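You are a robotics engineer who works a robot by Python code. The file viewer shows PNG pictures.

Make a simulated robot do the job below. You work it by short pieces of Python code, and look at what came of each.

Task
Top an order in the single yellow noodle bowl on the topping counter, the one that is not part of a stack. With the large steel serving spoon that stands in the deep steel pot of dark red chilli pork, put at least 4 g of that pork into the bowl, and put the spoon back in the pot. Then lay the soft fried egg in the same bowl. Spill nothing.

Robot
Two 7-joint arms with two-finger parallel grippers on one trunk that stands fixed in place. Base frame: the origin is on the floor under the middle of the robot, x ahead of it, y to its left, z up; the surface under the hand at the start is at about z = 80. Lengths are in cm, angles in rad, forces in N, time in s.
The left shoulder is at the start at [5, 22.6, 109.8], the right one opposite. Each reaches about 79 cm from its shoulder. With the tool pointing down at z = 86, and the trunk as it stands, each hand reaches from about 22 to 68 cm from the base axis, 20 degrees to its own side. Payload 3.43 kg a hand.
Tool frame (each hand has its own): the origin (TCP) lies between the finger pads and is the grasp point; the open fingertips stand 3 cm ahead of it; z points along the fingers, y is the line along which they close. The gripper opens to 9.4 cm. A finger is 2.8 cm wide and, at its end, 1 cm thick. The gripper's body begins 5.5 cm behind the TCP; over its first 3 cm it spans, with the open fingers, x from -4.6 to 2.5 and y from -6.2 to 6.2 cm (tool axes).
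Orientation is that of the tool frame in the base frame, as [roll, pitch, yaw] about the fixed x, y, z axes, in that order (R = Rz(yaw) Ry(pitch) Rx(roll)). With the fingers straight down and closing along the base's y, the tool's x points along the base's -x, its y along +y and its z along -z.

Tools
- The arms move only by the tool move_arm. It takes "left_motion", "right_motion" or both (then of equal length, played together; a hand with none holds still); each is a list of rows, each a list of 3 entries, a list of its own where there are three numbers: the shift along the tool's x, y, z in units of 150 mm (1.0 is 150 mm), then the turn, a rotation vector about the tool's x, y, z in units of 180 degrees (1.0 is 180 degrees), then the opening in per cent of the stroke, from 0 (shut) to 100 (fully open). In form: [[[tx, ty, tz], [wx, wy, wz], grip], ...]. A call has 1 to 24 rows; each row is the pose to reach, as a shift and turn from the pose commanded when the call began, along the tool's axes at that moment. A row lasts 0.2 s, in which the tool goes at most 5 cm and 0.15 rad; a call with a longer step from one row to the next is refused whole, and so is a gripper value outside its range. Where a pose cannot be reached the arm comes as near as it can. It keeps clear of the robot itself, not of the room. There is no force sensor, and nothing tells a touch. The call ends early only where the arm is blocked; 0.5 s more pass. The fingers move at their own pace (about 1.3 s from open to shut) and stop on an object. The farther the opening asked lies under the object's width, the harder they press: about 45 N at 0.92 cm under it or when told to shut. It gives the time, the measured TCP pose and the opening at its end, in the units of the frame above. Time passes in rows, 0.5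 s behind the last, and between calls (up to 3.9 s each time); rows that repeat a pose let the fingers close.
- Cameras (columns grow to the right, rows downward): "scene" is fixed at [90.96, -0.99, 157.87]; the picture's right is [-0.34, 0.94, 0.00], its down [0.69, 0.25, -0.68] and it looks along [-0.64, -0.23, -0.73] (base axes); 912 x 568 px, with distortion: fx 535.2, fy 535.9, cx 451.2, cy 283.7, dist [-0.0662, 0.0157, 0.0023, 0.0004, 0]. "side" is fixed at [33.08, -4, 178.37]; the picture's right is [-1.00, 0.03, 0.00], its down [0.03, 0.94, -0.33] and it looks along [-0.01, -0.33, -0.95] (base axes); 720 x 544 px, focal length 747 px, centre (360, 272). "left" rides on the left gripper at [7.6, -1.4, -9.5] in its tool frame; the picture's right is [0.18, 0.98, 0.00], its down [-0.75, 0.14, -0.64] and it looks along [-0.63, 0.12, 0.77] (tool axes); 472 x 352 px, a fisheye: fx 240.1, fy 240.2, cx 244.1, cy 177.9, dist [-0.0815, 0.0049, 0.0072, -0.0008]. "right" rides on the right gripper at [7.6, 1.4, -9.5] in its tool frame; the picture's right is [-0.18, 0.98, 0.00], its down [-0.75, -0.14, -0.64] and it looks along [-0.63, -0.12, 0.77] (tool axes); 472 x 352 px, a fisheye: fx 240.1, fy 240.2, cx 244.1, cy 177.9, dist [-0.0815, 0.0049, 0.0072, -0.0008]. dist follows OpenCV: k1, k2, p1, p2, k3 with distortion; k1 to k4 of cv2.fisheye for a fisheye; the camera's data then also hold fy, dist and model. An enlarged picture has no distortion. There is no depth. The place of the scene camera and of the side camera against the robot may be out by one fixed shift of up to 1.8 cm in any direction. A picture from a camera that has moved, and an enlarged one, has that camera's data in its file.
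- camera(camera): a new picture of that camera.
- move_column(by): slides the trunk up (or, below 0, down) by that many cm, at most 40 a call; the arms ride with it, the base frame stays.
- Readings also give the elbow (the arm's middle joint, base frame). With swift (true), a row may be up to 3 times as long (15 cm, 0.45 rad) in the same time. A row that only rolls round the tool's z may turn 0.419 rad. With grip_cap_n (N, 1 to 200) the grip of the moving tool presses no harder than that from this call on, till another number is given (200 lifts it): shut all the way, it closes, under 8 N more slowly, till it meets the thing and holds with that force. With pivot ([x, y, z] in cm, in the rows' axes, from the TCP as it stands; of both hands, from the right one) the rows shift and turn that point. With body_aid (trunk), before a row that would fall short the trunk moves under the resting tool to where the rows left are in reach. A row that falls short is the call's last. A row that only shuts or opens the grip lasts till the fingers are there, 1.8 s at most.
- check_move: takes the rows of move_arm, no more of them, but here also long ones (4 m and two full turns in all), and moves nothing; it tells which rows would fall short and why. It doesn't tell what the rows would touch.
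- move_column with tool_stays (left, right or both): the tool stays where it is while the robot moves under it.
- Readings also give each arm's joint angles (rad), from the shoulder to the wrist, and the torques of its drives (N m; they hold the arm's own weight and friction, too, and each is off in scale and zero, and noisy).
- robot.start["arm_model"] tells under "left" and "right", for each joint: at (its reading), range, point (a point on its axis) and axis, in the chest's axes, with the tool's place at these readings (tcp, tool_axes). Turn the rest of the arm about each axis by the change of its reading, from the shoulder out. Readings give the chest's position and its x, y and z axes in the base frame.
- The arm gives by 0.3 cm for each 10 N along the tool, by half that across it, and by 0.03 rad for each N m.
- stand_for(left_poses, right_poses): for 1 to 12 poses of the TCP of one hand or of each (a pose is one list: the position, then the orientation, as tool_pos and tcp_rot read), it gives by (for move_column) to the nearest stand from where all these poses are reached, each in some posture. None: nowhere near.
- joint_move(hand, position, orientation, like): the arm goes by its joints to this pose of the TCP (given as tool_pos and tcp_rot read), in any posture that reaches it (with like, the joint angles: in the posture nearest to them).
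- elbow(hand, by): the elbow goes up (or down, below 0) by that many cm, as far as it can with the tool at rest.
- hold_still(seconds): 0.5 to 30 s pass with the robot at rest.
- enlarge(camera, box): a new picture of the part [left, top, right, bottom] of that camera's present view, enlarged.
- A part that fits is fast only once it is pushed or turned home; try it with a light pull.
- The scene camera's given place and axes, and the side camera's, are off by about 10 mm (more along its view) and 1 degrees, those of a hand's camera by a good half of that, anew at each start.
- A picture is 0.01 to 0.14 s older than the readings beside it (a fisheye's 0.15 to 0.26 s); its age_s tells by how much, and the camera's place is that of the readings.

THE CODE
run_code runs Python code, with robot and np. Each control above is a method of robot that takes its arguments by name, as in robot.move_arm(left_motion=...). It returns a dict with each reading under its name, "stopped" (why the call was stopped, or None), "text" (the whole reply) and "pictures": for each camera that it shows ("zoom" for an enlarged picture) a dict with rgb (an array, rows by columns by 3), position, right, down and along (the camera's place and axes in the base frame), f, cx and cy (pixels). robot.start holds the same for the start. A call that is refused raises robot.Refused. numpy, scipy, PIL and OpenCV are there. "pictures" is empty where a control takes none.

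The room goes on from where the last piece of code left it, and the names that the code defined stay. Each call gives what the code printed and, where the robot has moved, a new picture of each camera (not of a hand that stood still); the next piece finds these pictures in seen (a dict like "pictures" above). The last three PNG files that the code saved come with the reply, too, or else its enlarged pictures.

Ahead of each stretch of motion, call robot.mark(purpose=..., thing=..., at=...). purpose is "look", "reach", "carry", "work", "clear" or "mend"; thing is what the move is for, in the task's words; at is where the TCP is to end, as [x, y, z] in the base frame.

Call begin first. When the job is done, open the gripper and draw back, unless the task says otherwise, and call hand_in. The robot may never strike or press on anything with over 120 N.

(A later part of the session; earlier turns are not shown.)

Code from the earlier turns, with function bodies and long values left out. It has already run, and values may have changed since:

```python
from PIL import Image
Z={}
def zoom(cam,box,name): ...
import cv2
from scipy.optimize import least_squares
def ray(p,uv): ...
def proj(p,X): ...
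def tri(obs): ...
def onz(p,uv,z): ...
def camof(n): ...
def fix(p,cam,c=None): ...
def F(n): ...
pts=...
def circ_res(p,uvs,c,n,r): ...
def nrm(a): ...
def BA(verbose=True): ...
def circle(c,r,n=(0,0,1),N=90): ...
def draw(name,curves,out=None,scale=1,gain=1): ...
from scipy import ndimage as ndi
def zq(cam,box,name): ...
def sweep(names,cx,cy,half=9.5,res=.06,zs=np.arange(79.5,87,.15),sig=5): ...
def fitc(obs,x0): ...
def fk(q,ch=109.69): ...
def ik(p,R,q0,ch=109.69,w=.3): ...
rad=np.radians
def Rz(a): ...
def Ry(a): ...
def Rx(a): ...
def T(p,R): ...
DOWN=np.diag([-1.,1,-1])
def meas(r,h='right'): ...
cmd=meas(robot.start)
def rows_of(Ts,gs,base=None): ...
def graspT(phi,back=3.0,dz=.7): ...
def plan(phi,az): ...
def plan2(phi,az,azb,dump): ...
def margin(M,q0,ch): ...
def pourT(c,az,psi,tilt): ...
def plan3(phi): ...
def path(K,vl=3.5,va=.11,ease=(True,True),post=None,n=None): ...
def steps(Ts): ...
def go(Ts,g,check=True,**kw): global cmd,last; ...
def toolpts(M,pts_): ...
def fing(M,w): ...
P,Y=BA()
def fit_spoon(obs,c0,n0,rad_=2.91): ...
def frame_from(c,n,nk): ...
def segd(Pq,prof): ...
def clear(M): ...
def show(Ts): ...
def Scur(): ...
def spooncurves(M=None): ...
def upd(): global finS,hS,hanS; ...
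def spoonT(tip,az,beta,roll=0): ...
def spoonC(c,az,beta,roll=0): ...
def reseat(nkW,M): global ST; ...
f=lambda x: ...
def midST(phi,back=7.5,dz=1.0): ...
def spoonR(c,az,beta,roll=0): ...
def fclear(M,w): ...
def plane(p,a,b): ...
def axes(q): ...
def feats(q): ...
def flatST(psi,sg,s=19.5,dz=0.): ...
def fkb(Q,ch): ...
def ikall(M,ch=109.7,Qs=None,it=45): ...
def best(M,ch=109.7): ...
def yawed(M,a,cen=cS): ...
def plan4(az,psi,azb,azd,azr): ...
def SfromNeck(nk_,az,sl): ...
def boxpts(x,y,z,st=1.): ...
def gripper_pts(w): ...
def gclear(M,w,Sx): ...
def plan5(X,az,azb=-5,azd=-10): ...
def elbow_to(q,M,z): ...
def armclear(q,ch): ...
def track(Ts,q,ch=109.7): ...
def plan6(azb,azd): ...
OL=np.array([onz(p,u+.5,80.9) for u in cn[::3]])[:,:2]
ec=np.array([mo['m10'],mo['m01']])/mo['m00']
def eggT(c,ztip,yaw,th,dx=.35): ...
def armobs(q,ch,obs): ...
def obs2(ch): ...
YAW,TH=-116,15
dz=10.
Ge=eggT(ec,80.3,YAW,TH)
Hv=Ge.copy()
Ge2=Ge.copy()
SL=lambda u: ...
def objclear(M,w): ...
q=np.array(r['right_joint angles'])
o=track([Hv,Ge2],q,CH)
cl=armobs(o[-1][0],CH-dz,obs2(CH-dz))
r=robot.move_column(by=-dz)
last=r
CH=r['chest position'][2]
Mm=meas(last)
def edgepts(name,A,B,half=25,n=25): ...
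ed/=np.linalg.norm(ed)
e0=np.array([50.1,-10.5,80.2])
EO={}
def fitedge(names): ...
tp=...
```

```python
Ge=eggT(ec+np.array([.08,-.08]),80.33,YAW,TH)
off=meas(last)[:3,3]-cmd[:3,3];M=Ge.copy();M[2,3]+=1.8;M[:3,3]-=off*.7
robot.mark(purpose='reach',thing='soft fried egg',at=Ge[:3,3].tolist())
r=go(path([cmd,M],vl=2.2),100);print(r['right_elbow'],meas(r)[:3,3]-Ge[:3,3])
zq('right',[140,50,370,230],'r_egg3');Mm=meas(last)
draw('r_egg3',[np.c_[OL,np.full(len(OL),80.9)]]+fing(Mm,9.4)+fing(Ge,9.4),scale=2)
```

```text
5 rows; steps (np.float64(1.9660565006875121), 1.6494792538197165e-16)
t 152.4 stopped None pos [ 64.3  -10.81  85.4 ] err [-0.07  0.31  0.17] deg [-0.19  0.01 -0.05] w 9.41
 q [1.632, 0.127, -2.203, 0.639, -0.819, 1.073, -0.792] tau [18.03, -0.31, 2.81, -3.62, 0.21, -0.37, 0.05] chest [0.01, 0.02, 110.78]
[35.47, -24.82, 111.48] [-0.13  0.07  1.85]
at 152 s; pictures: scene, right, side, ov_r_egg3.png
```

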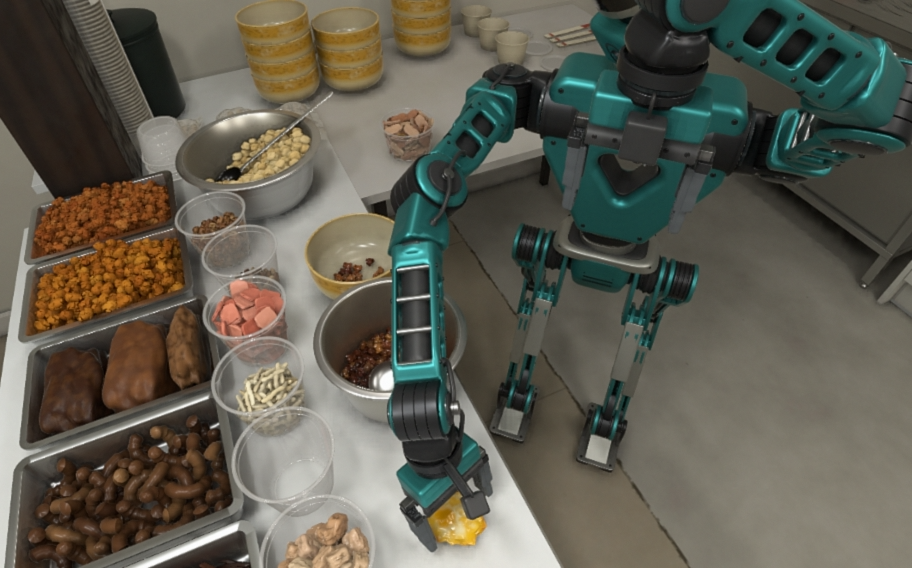

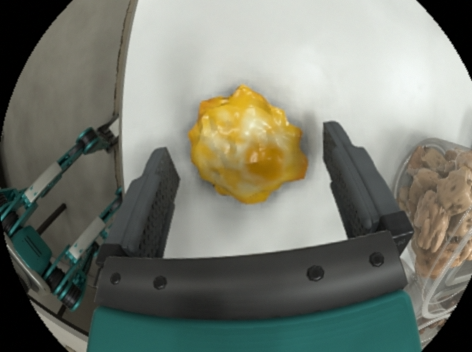

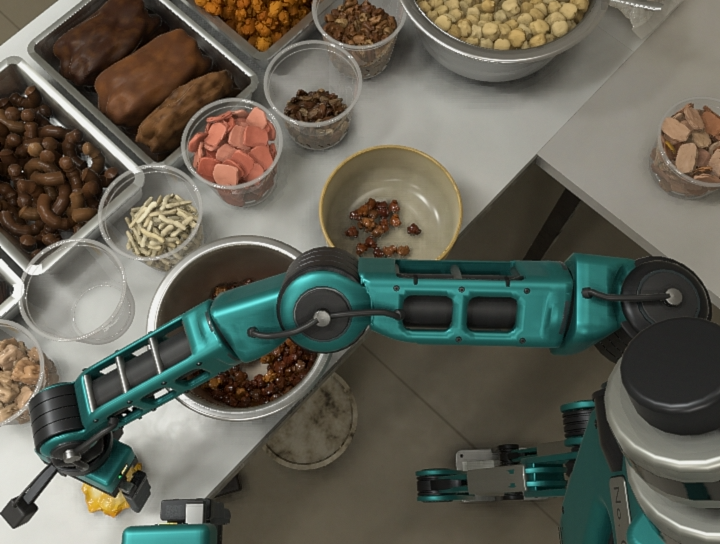

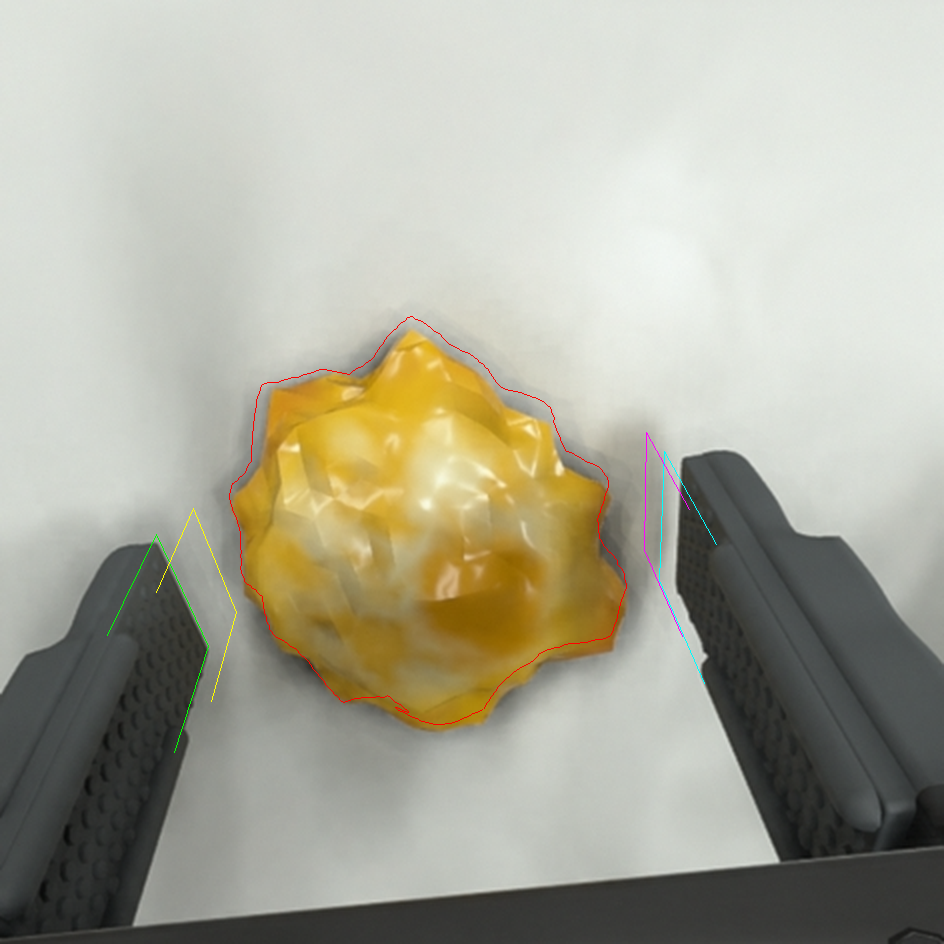

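```python
M=cmd.copy();M[:3,3]+=np.array([0,0,-1.85])-.15*(Rz(YAW)@DOWN)[:,0]+[.04,-.02,0]
Ts=path([cmd,M],vl=1.0)
robot.mark(purpose='reach',thing='soft fried egg',at=Ge[:3,3].tolist())
r=go(Ts+[M.copy()]*3,[100]*len(Ts)+[72]*3,grip_cap_n=4);print(meas(r)[:3,3]-Ge[:3,3])
zq('right',[140,70,370,250],'r_egg3');zq('scene',[395,465,505,568],'sc_f');Mm=meas(last)
draw('r_egg3',[np.c_[OL,np.full(len(OL),80.9)]],scale=2);draw('sc_f',[np.c_[OL,np.full(len(OL),80.9)]])
```

```text
7 rows; steps (np.float64(0.6329473109861414), 5.740646907714758e-17)
t 156.2 stopped None pos [ 64.36 -10.96  83.4 ] err [0.02 0.32 0.02] deg [-0.08  0.01 -0.05] w 6.83
 q [1.592, 0.12, -2.201, 0.609, -0.824, 1.056, -0.81] tau [17.92, 0.07, 3.03, -3.64, 0.13, -0.25, 0.05] chest [0.06, -0.0, 110.74]
[-0.07 -0.08 -0.15]
at 156 s; pictures: scene, right, side, ov_r_egg3.png, ov_sc_f.png
```

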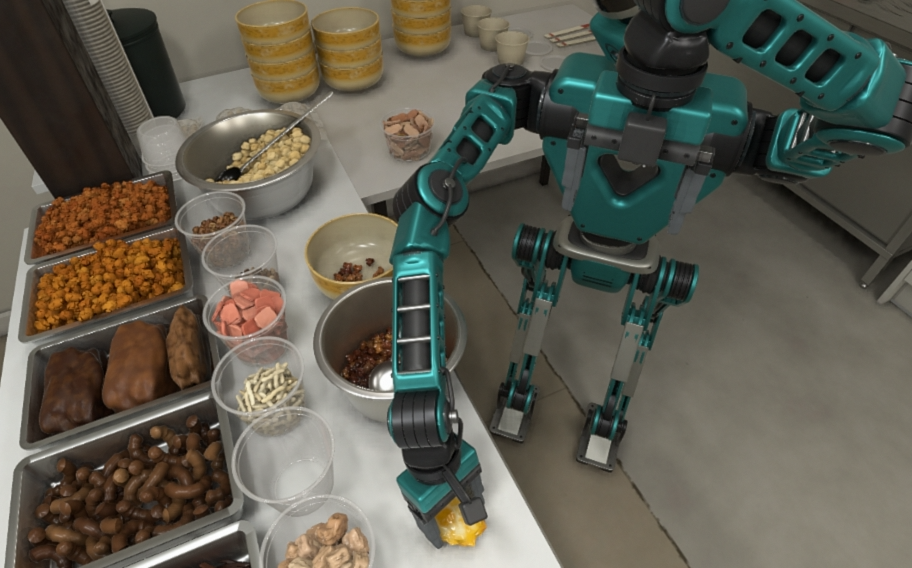

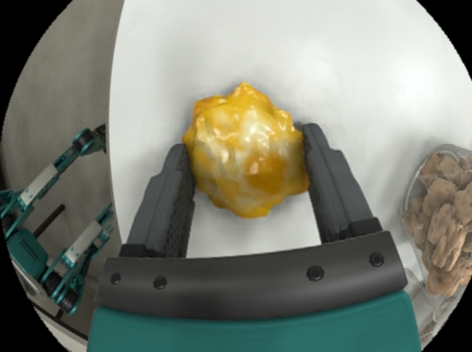

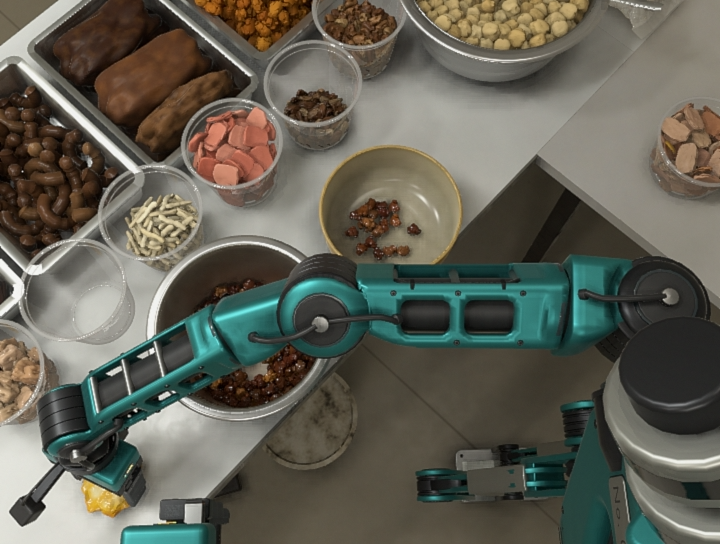

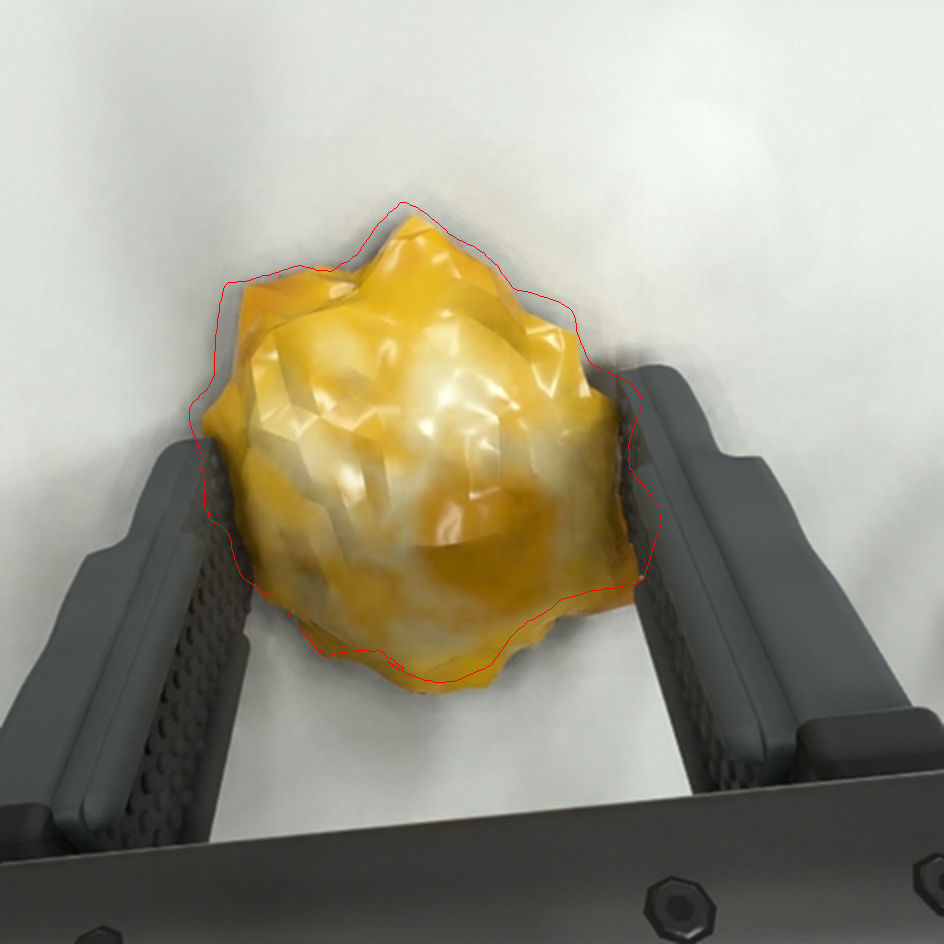

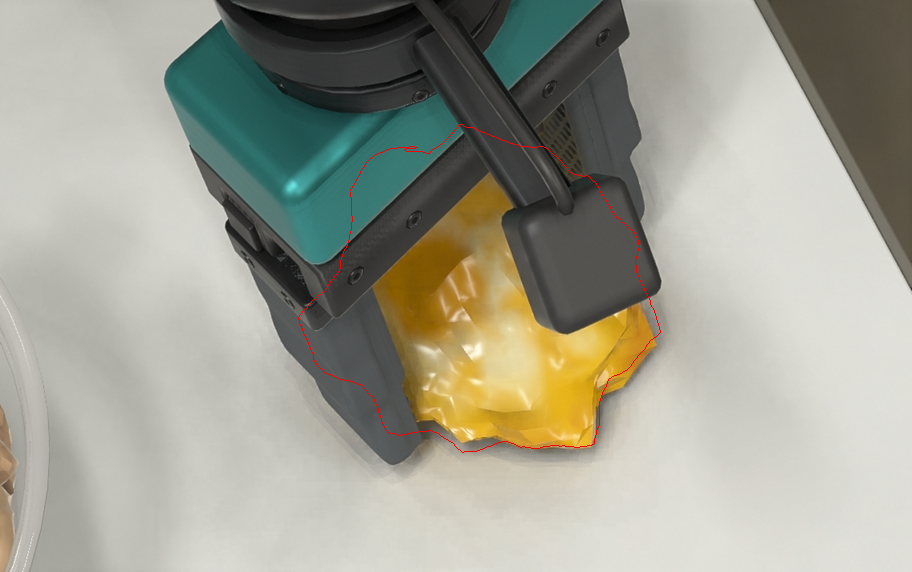

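```python
M=cmd.copy();M[2,3]+=3.0
Ts=[cmd.copy()]+path([cmd,M],vl=.9)
robot.mark(purpose='carry',thing='soft fried egg',at=M[:3,3].tolist())
r=go(Ts,67,grip_cap_n=4)
zq('right',[140,70,370,250],'r_egg4');zq('scene',[395,465,505,568],'sc_f');Mm=meas(last)
draw('r_egg4',[np.c_[OL,np.full(len(OL),83.9)]],scale=2);draw('sc_f',[np.c_[OL,np.full(len(OL),83.9)],np.c_[OL,np.full(len(OL),80.9)]])
```

```text
7 rows; steps (np.float64(0.7142857142857082), 5.740646907714758e-17)
t 159.3 stopped None pos [ 64.33 -11.03  86.45] err [-0.01  0.25  0.07] deg [-0.08  0.01 -0.05] w 6.59
 q [1.655, 0.141, -2.192, 0.656, -0.827, 1.089, -0.784] tau [18.17, 0.11, 3.49, -3.61, 0.1, -0.29, 0.06] chest [0.06, -0.0, 110.74]
at 159 s; pictures: scene, right, side, ov_r_egg4.png, ov_sc_f.png
```

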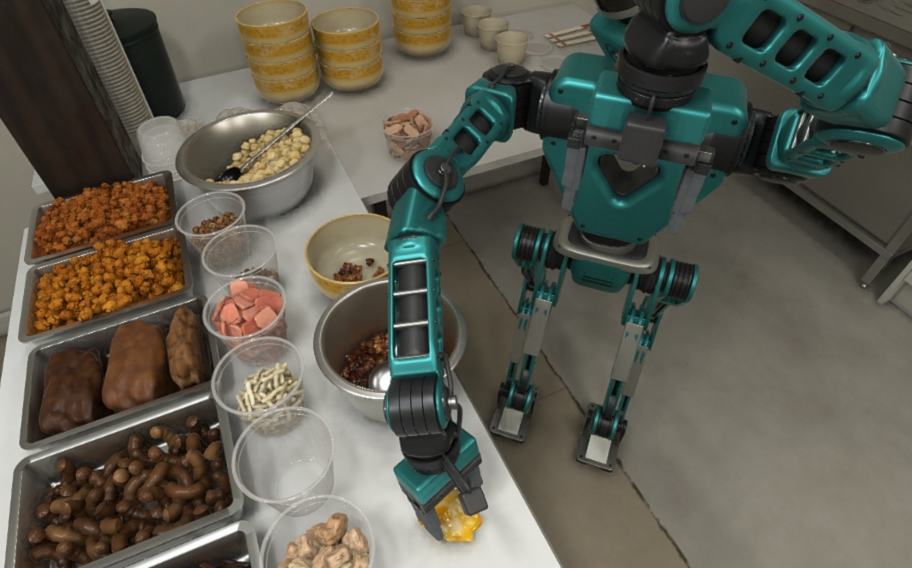

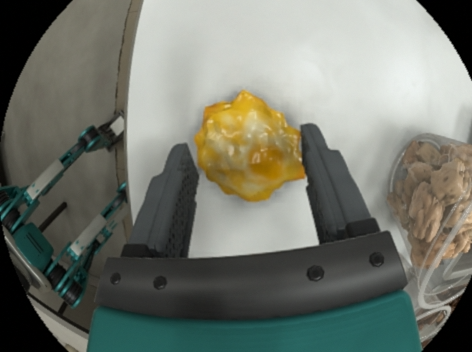

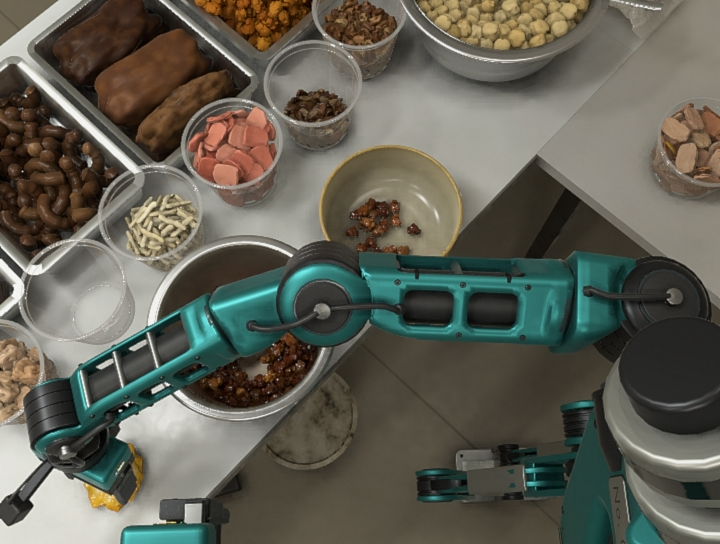

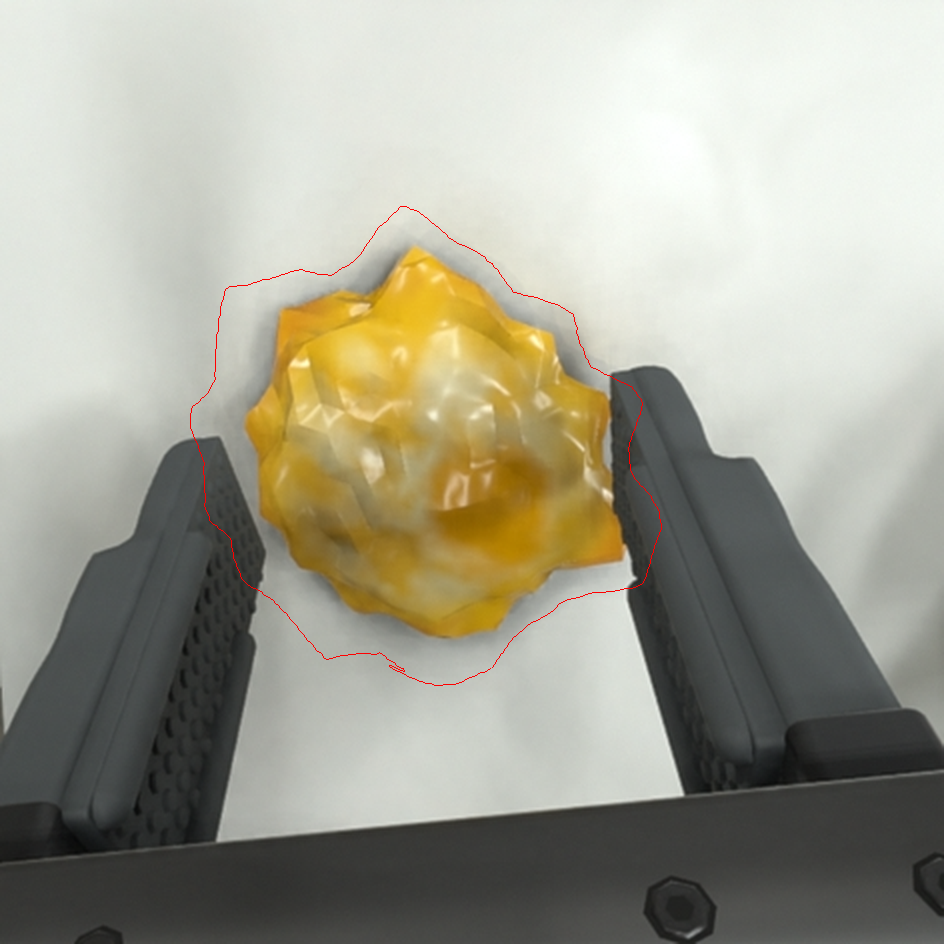

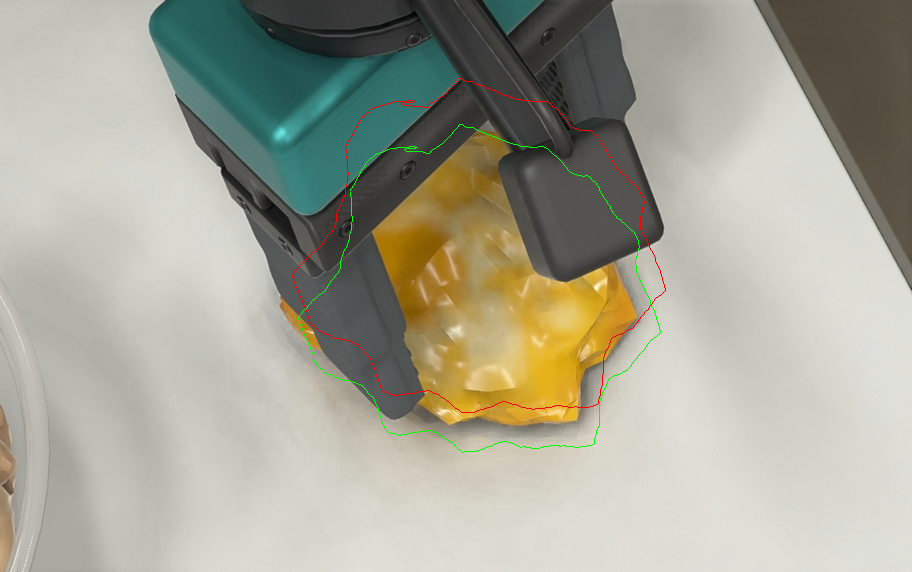

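```python
a=Z['r_egg4'];zq('right',[140,70,370,250],'r_egg5')
def outline(name,z=80.9):
    p=F(name);im=p['rgb'].astype(int);m=((im[...,0]-im[...,2])>45).astype('uint8');m=ndi.binary_fill_holes(ndi.binary_opening(m)).astype('uint8')
    cn=max(cv2.findContours(m,cv2.RETR_EXTERNAL,cv2.CHAIN_APPROX_NONE)[0],key=len)[:,0]
    O_=np.array([onz(p,u+.5,z) for u in cn[::2]])[:,:2];mo=cv2.moments(O_.astype('float32'));return O_,np.array([mo['m10'],mo['m01']])/mo['m00'],mo['m00']
OL2,ec2,ar=outline('r_egg5');print(ec2,ar,ec)
for a_ in range(0,180,10):
    d=np.array([np.cos(rad(a_)),np.sin(rad(a_))]);n_=np.array([-d[1],d[0]]);u=(OL2-ec2)@d;v=(OL2-ec2)@n_;k=np.abs(v)<1.45
    print(a_,'width %.2f'%(u[k].max()-u[k].min()),'mid %.2f'%((u[k].max()+u[k].min())/2))
draw('r_egg5',fing(meas(last),6.3)+[np.c_[OL2,np.full(len(OL2),80.9)]],scale=2)
zq('left',[160,95,220,150],'l_egg');draw('l_egg',[],scale=2)
```

```text
[ 64.15 -11.14] 49.577054978653905 [ 64.53 -10.42]
0 width 7.76 mid 0.02
10 width 7.63 mid -0.01
20 width 7.75 mid -0.09
30 width 7.93 mid -0.03
40 width 8.45 mid 0.12
50 width 8.78 mid 0.13
60 width 8.92 mid 0.10
70 width 8.80 mid 0.07
80 width 8.65 mid 0.01
90 width 8.67 mid 0.14
100 width 9.02 mid -0.02
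110 width 9.16 mid -0.20
120 width 8.92 mid -0.38
130 width 8.87 mid -0.31
140 width 8.35 mid -0.13
150 width 7.74 mid 0.08
160 width 7.93 mid 0.04
170 width 7.91 mid -0.01
at 160 s; pictures: ov_r_egg5.png, ov_l_egg.png
```

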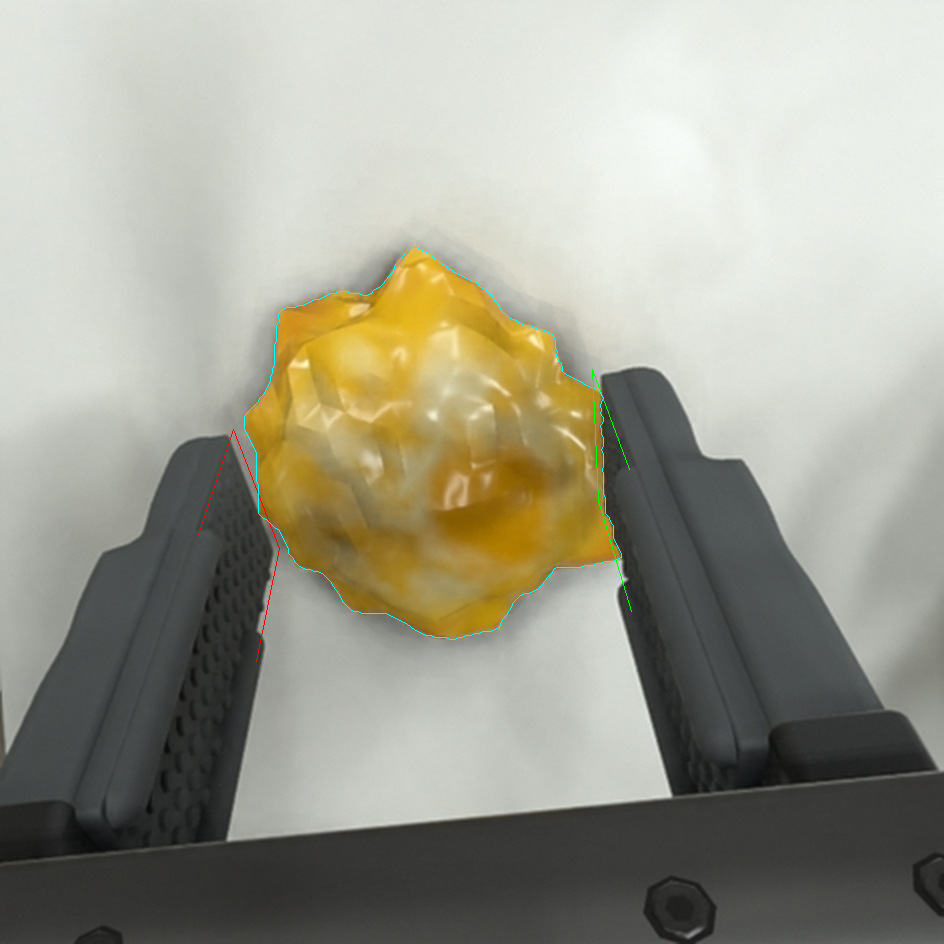

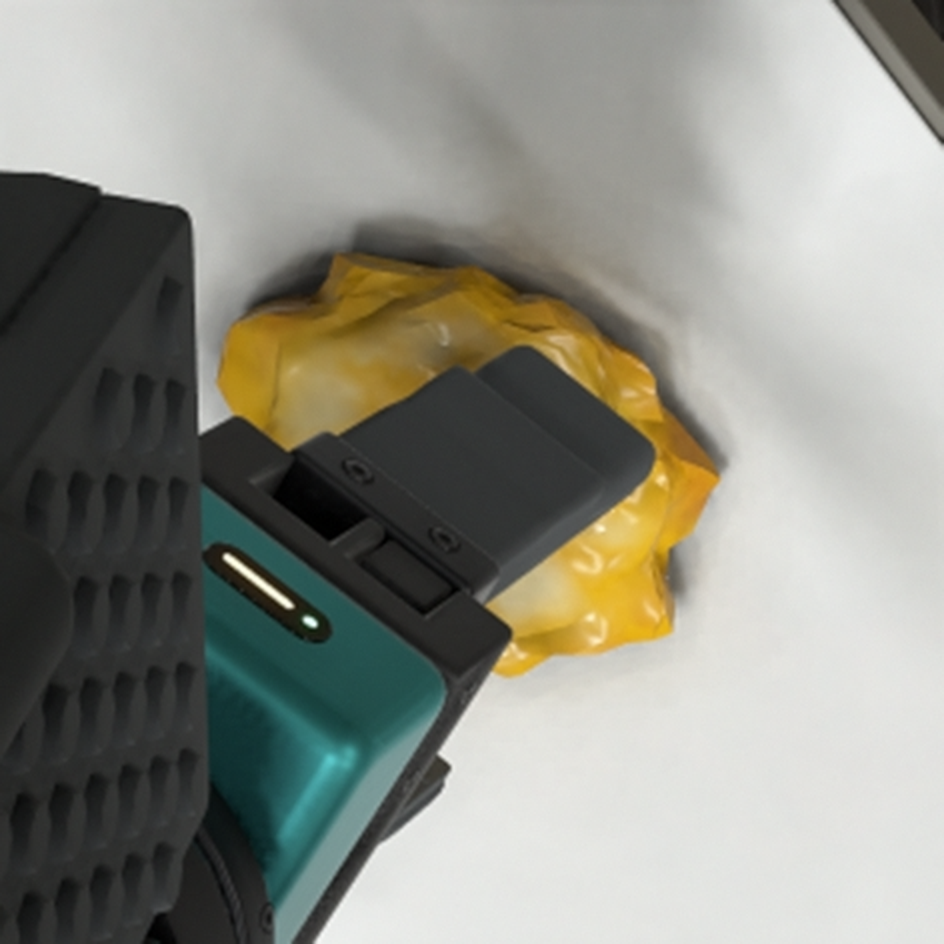

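```python
ec2=np.array([64.2,-11.17]);q=np.array(last['right_joint angles'])
for yaw in(-116,-121):
  for th in(10,8,7,6,5):
    Gx=eggT(ec2,80.2,yaw,th,dx=.1);up=Gx.copy();up[2,3]+=3
    o=track([up,Gx],q,CH);c_=robot.check_move(right_motion=rows_of([up,Gx],[100,100]))['text']
    print(yaw,th,o[-1][0],'%.2f'%o[-1][1],armobs(o[-1][0],CH,obs2(CH)),objclear(Gx,9.4),c_[:110])
```

```text
-116 10 [ 1.58  0.07 -2.23  0.53 -0.85  1.14 -0.8 ] 0.00 [ 5.8   5.07 18.55 15.17] [4.1  8.44] every row is in reach
-116 8 [ 1.56  0.03 -2.24  0.45 -0.85  1.19 -0.81] 0.00 [ 5.91  5.53 18.63 14.66] [4.14 8.85] every row is in reach
-116 7 [ 1.55  0.   -2.24  0.4  -0.86  1.22 -0.82] 0.00 [ 5.98  5.76 18.66 14.44] [4.17 9.05] every row is in reach
-116 6 [ 1.53 -0.03 -2.24  0.34 -0.86  1.25 -0.84] 0.00 [ 6.09  5.99 18.69 14.24] [4.19 9.26] every row is in reach
-116 5 [ 1.5  -0.07 -2.25  0.25 -0.86  1.29 -0.87] 0.00 [ 6.27  5.94 18.72 14.08] [4.22 9.47] every row is in reach
-121 10 [ 1.6   0.08 -2.25  0.57 -0.85  1.11 -0.69] 0.00 [ 5.98  5.   18.76 15.08] [4.32 8.51] every row is in reach
-121 8 [ 1.58  0.04 -2.25  0.49 -0.85  1.17 -0.71] 0.00 [ 6.03  5.47 18.79 14.59] [4.31 8.89] every row is in reach
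-121 7 [ 1.56  0.01 -2.25  0.44 -0.86  1.2  -0.72] 0.00 [ 6.07  5.7  18.79 14.37] [4.32 9.08] every row is in reach
-121 6 [ 1.55 -0.01 -2.26  0.38 -0.86  1.23 -0.73] 0.00 [ 6.13  5.94 18.8  14.18] [4.32 9.27] every row is in reach
-121 5 [ 1.52 -0.05 -2.26  0.31 -0.86  1.27 -0.75] 0.00 [ 6.25  6.06 18.79 14.02] [4.33 9.46] every row is in reach
at 160 s; pictures: scene, side
```

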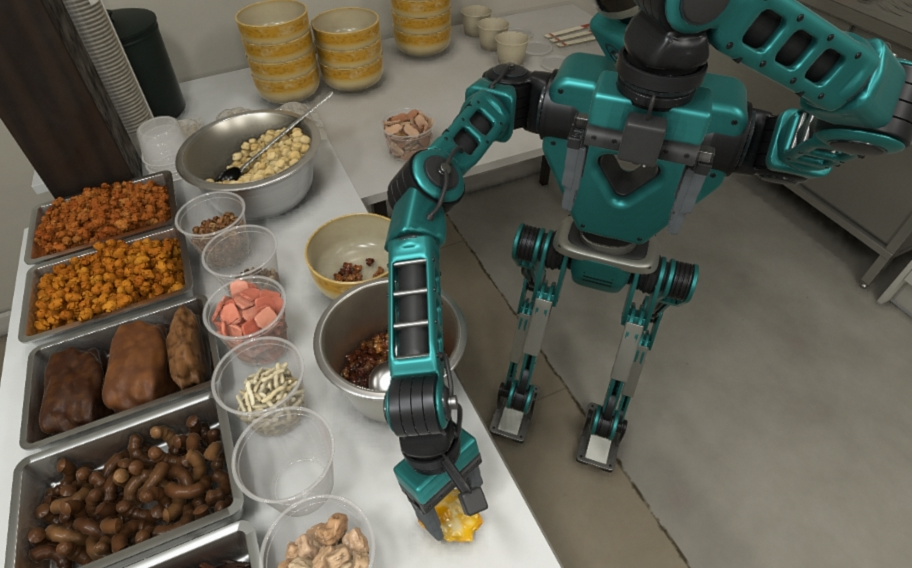

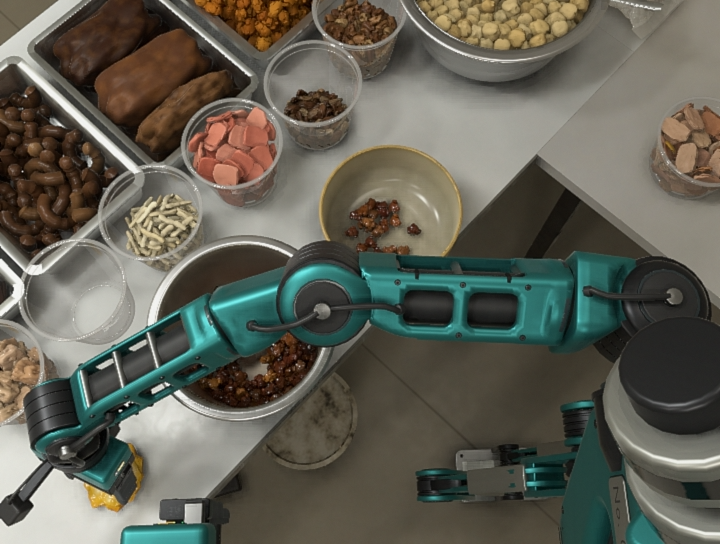

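```python
YAW,TH=-119,5
Ge=eggT(ec2,80.15,YAW,TH,dx=.1);off=np.array([0.,.29,.08])
M=Ge.copy();M[2,3]+=2.0;M[:3,3]-=off
Ts=path([cmd,M],vl=.5,va=.06)
robot.mark(purpose='mend',thing='grip the soft fried egg again',at=Ge[:3,3].tolist())
r=go(Ts,100,grip_cap_n=9);print(r['right_elbow'],meas(r)[:3,3]-Ge[:3,3])
zq('right',[140,60,370,240],'r_egg3');Mm=meas(last)
OL3,ec3,ar=outline('r_egg3');print(ec3,ar)
yt=Ge[:2,1];xt=(Rz(YAW)@DOWN)[:2,0];c0=toolpts(Mm,[(0,0,3)])[0,:2];u=(OL3-c0)@yt;v=(OL3-c0)@xt;k=np.abs(v)<1.5;print('edges along y',u[k].min(),u[k].max(),'centre',(ec3-c0)@xt,(ec3-c0)@yt)
draw('r_egg3',[np.c_[OL3,np.full(len(OL3),80.9)]]+fing(Mm,9.4)+fing(Ge,9.4),scale=2)
```

```text
5 rows; steps (np.float64(0.4060928444391554), 0.05693706736976686)
t 161.1 stopped None pos [ 63.93 -11.28  85.22] err [-0.19  0.32  0.07] deg [-0.04 -0.07  0.09] w 9.39
 q [1.585, -0.014, -2.253, 0.401, -0.864, 1.269, -0.749] tau [18.7, 0.14, 1.73, -3.8, -0.09, -0.24, 0.11] chest [0.06, -0.0, 110.74]
[35.43, -20.72, 109.77] [-0.19  0.03  1.99]
[ 64.25 -11.28] 51.07515777577737
edges along y -3.756022236034425 4.5943215046420764 centre -0.1069064215431375 0.2782450923544902
at 161 s; pictures: scene, right, side, ov_r_egg3.png
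```

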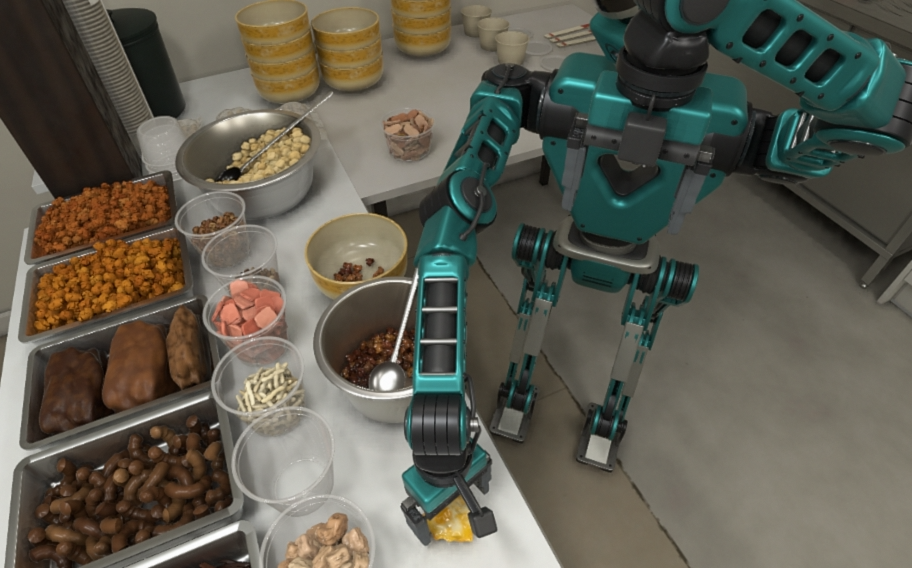

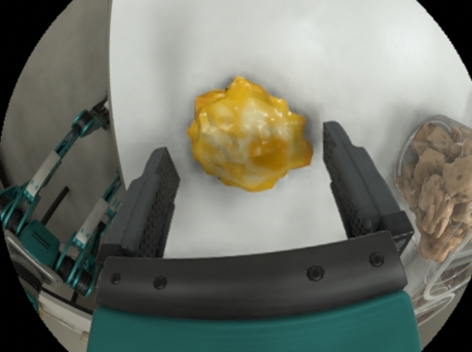

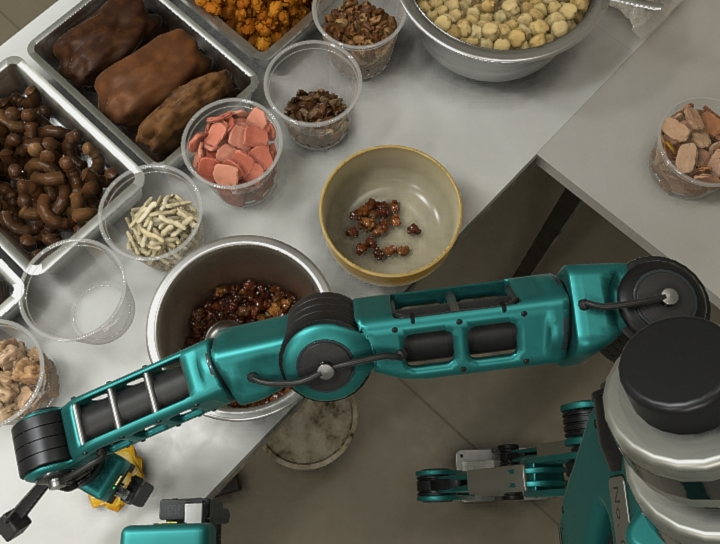

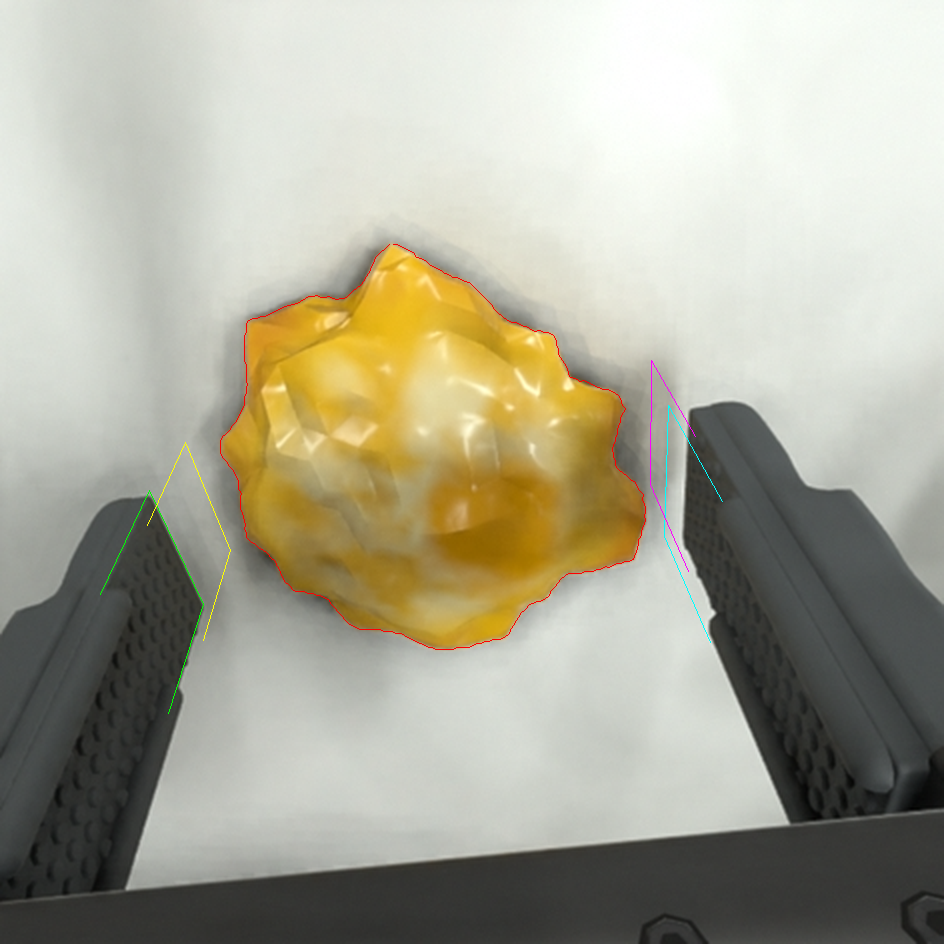

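```python
M=cmd.copy();M[:3,3]+=np.array([0,0,-1.99])+.25*Ge[:3,1]-.1*(Rz(YAW)@DOWN)[:,0]
Ts=path([cmd,M],vl=1.0)
r=go(Ts+[M.copy()]*3,[100]*len(Ts)+[58]*3,grip_cap_n=7.5);print(meas(r)[:3,3]-Ge[:3,3])
zq('right',[140,70,370,250],'r_egg3');zq('scene',[395,465,505,568],'sc_f');zq('left',[160,95,220,150],'l_egg');Mm=meas(last)
draw('r_egg3',[np.c_[OL3,np.full(len(OL3),80.9)]],scale=2);draw('sc_f',[np.c_[OL3,np.full(len(OL3),80.9)]]);draw('l_egg',[],scale=1.5)
```

```text
7 rows; steps (np.float64(0.684590952852347), 0.0)
t 166.0 stopped None pos [ 64.19 -11.47  83.13] err [-0.1   0.34 -0.03] deg [-0.04  0.04  0.09] w 5.71
 q [1.503, -0.063, -2.244, 0.255, -0.866, 1.285, -0.812] tau [18.05, -0.29, 1.36, -4.05, 0.01, -0.13, 0.02] chest [0.06, -0.0, 110.74]
[ 0.07 -0.16 -0.1 ]
at 166 s; pictures: scene, right, side, ov_r_egg3.png, ov_sc_f.png, ov_l_egg.png
```

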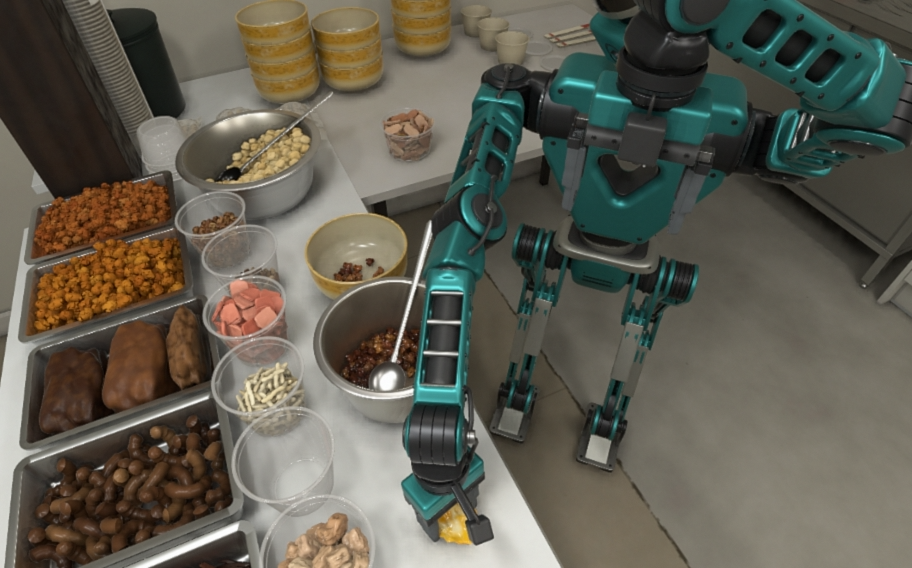

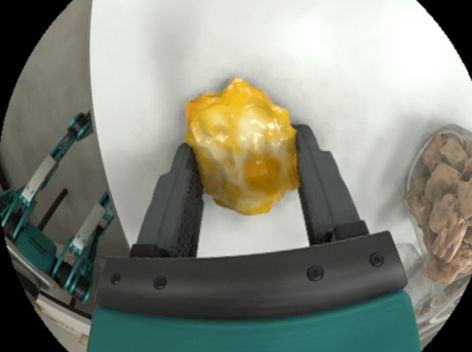

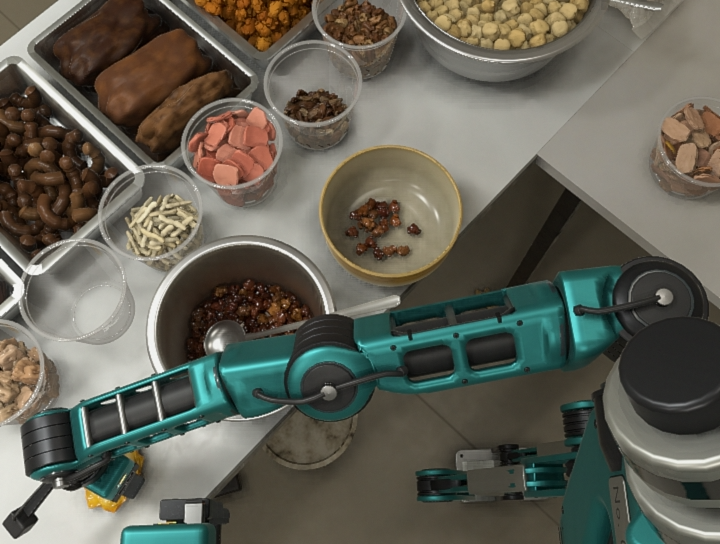

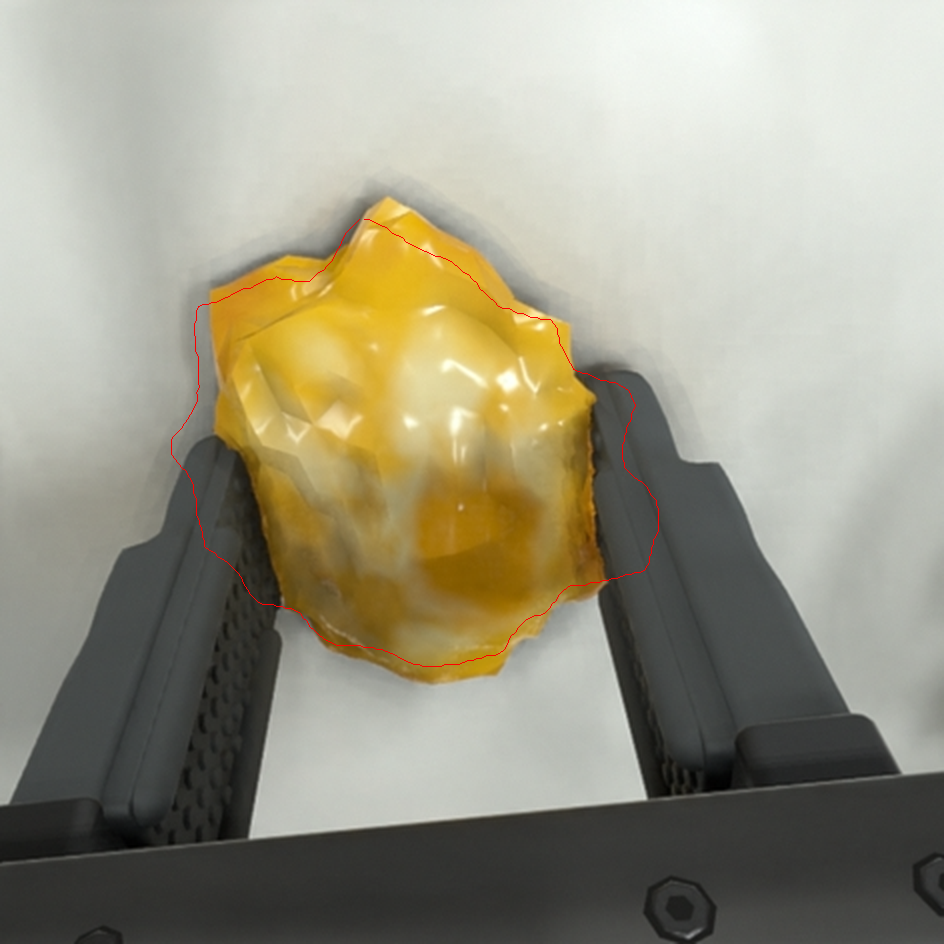

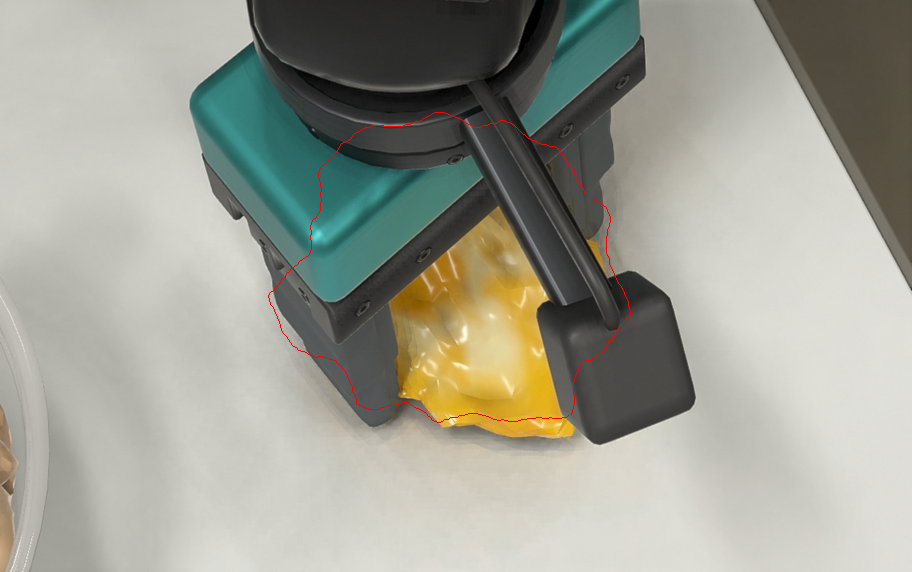

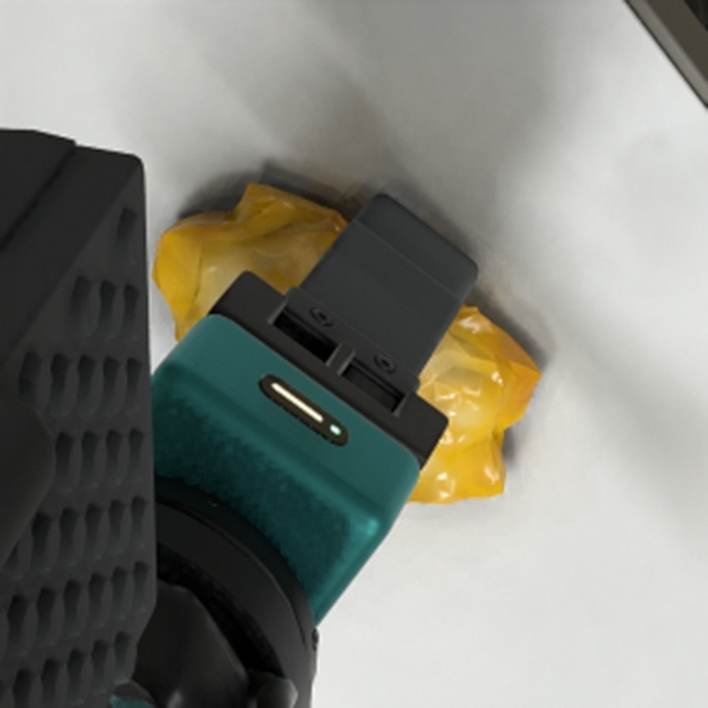

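```python
M=cmd.copy();M[:3,3]+=[-.5,-.2,2.5]
Ts=path([cmd,M],vl=.9)
robot.mark(purpose='carry',thing='soft fried egg',at=M[:3,3].tolist())
r=go(Ts,58,grip_cap_n=7.5)
zq('right',[140,70,370,250],'r_egg4');zq('scene',[395,465,505,568],'sc_f');Mm=meas(last)
def pair(a,b,out):
    Image.fromarray(np.hstack([Z[a]['rgb'],Z[b]['rgb']])).resize((1400,700),Image.LANCZOS).save(out)
pair('r_egg3','r_egg4','pair.png');draw('sc_f',[np.c_[OL3,np.full(len(OL3),80.9)]])
```

```text
5 rows; steps (np.float64(0.7991694907840263), 0.0)
t 167.6 stopped None pos [ 63.94 -11.67  85.58] err [ 0.15  0.34 -0.08] deg [-0.16  0.21  0.09] w 5.52
 q [1.614, 0.024, -2.246, 0.482, -0.88, 1.248, -0.721] tau [18.31, 0.15, 2.21, -3.64, -0.03, -0.22, 0.07] chest [0.01, -0.0, 110.84]
at 168 s; pictures: scene, right, side, pair.png, ov_sc_f.png
```

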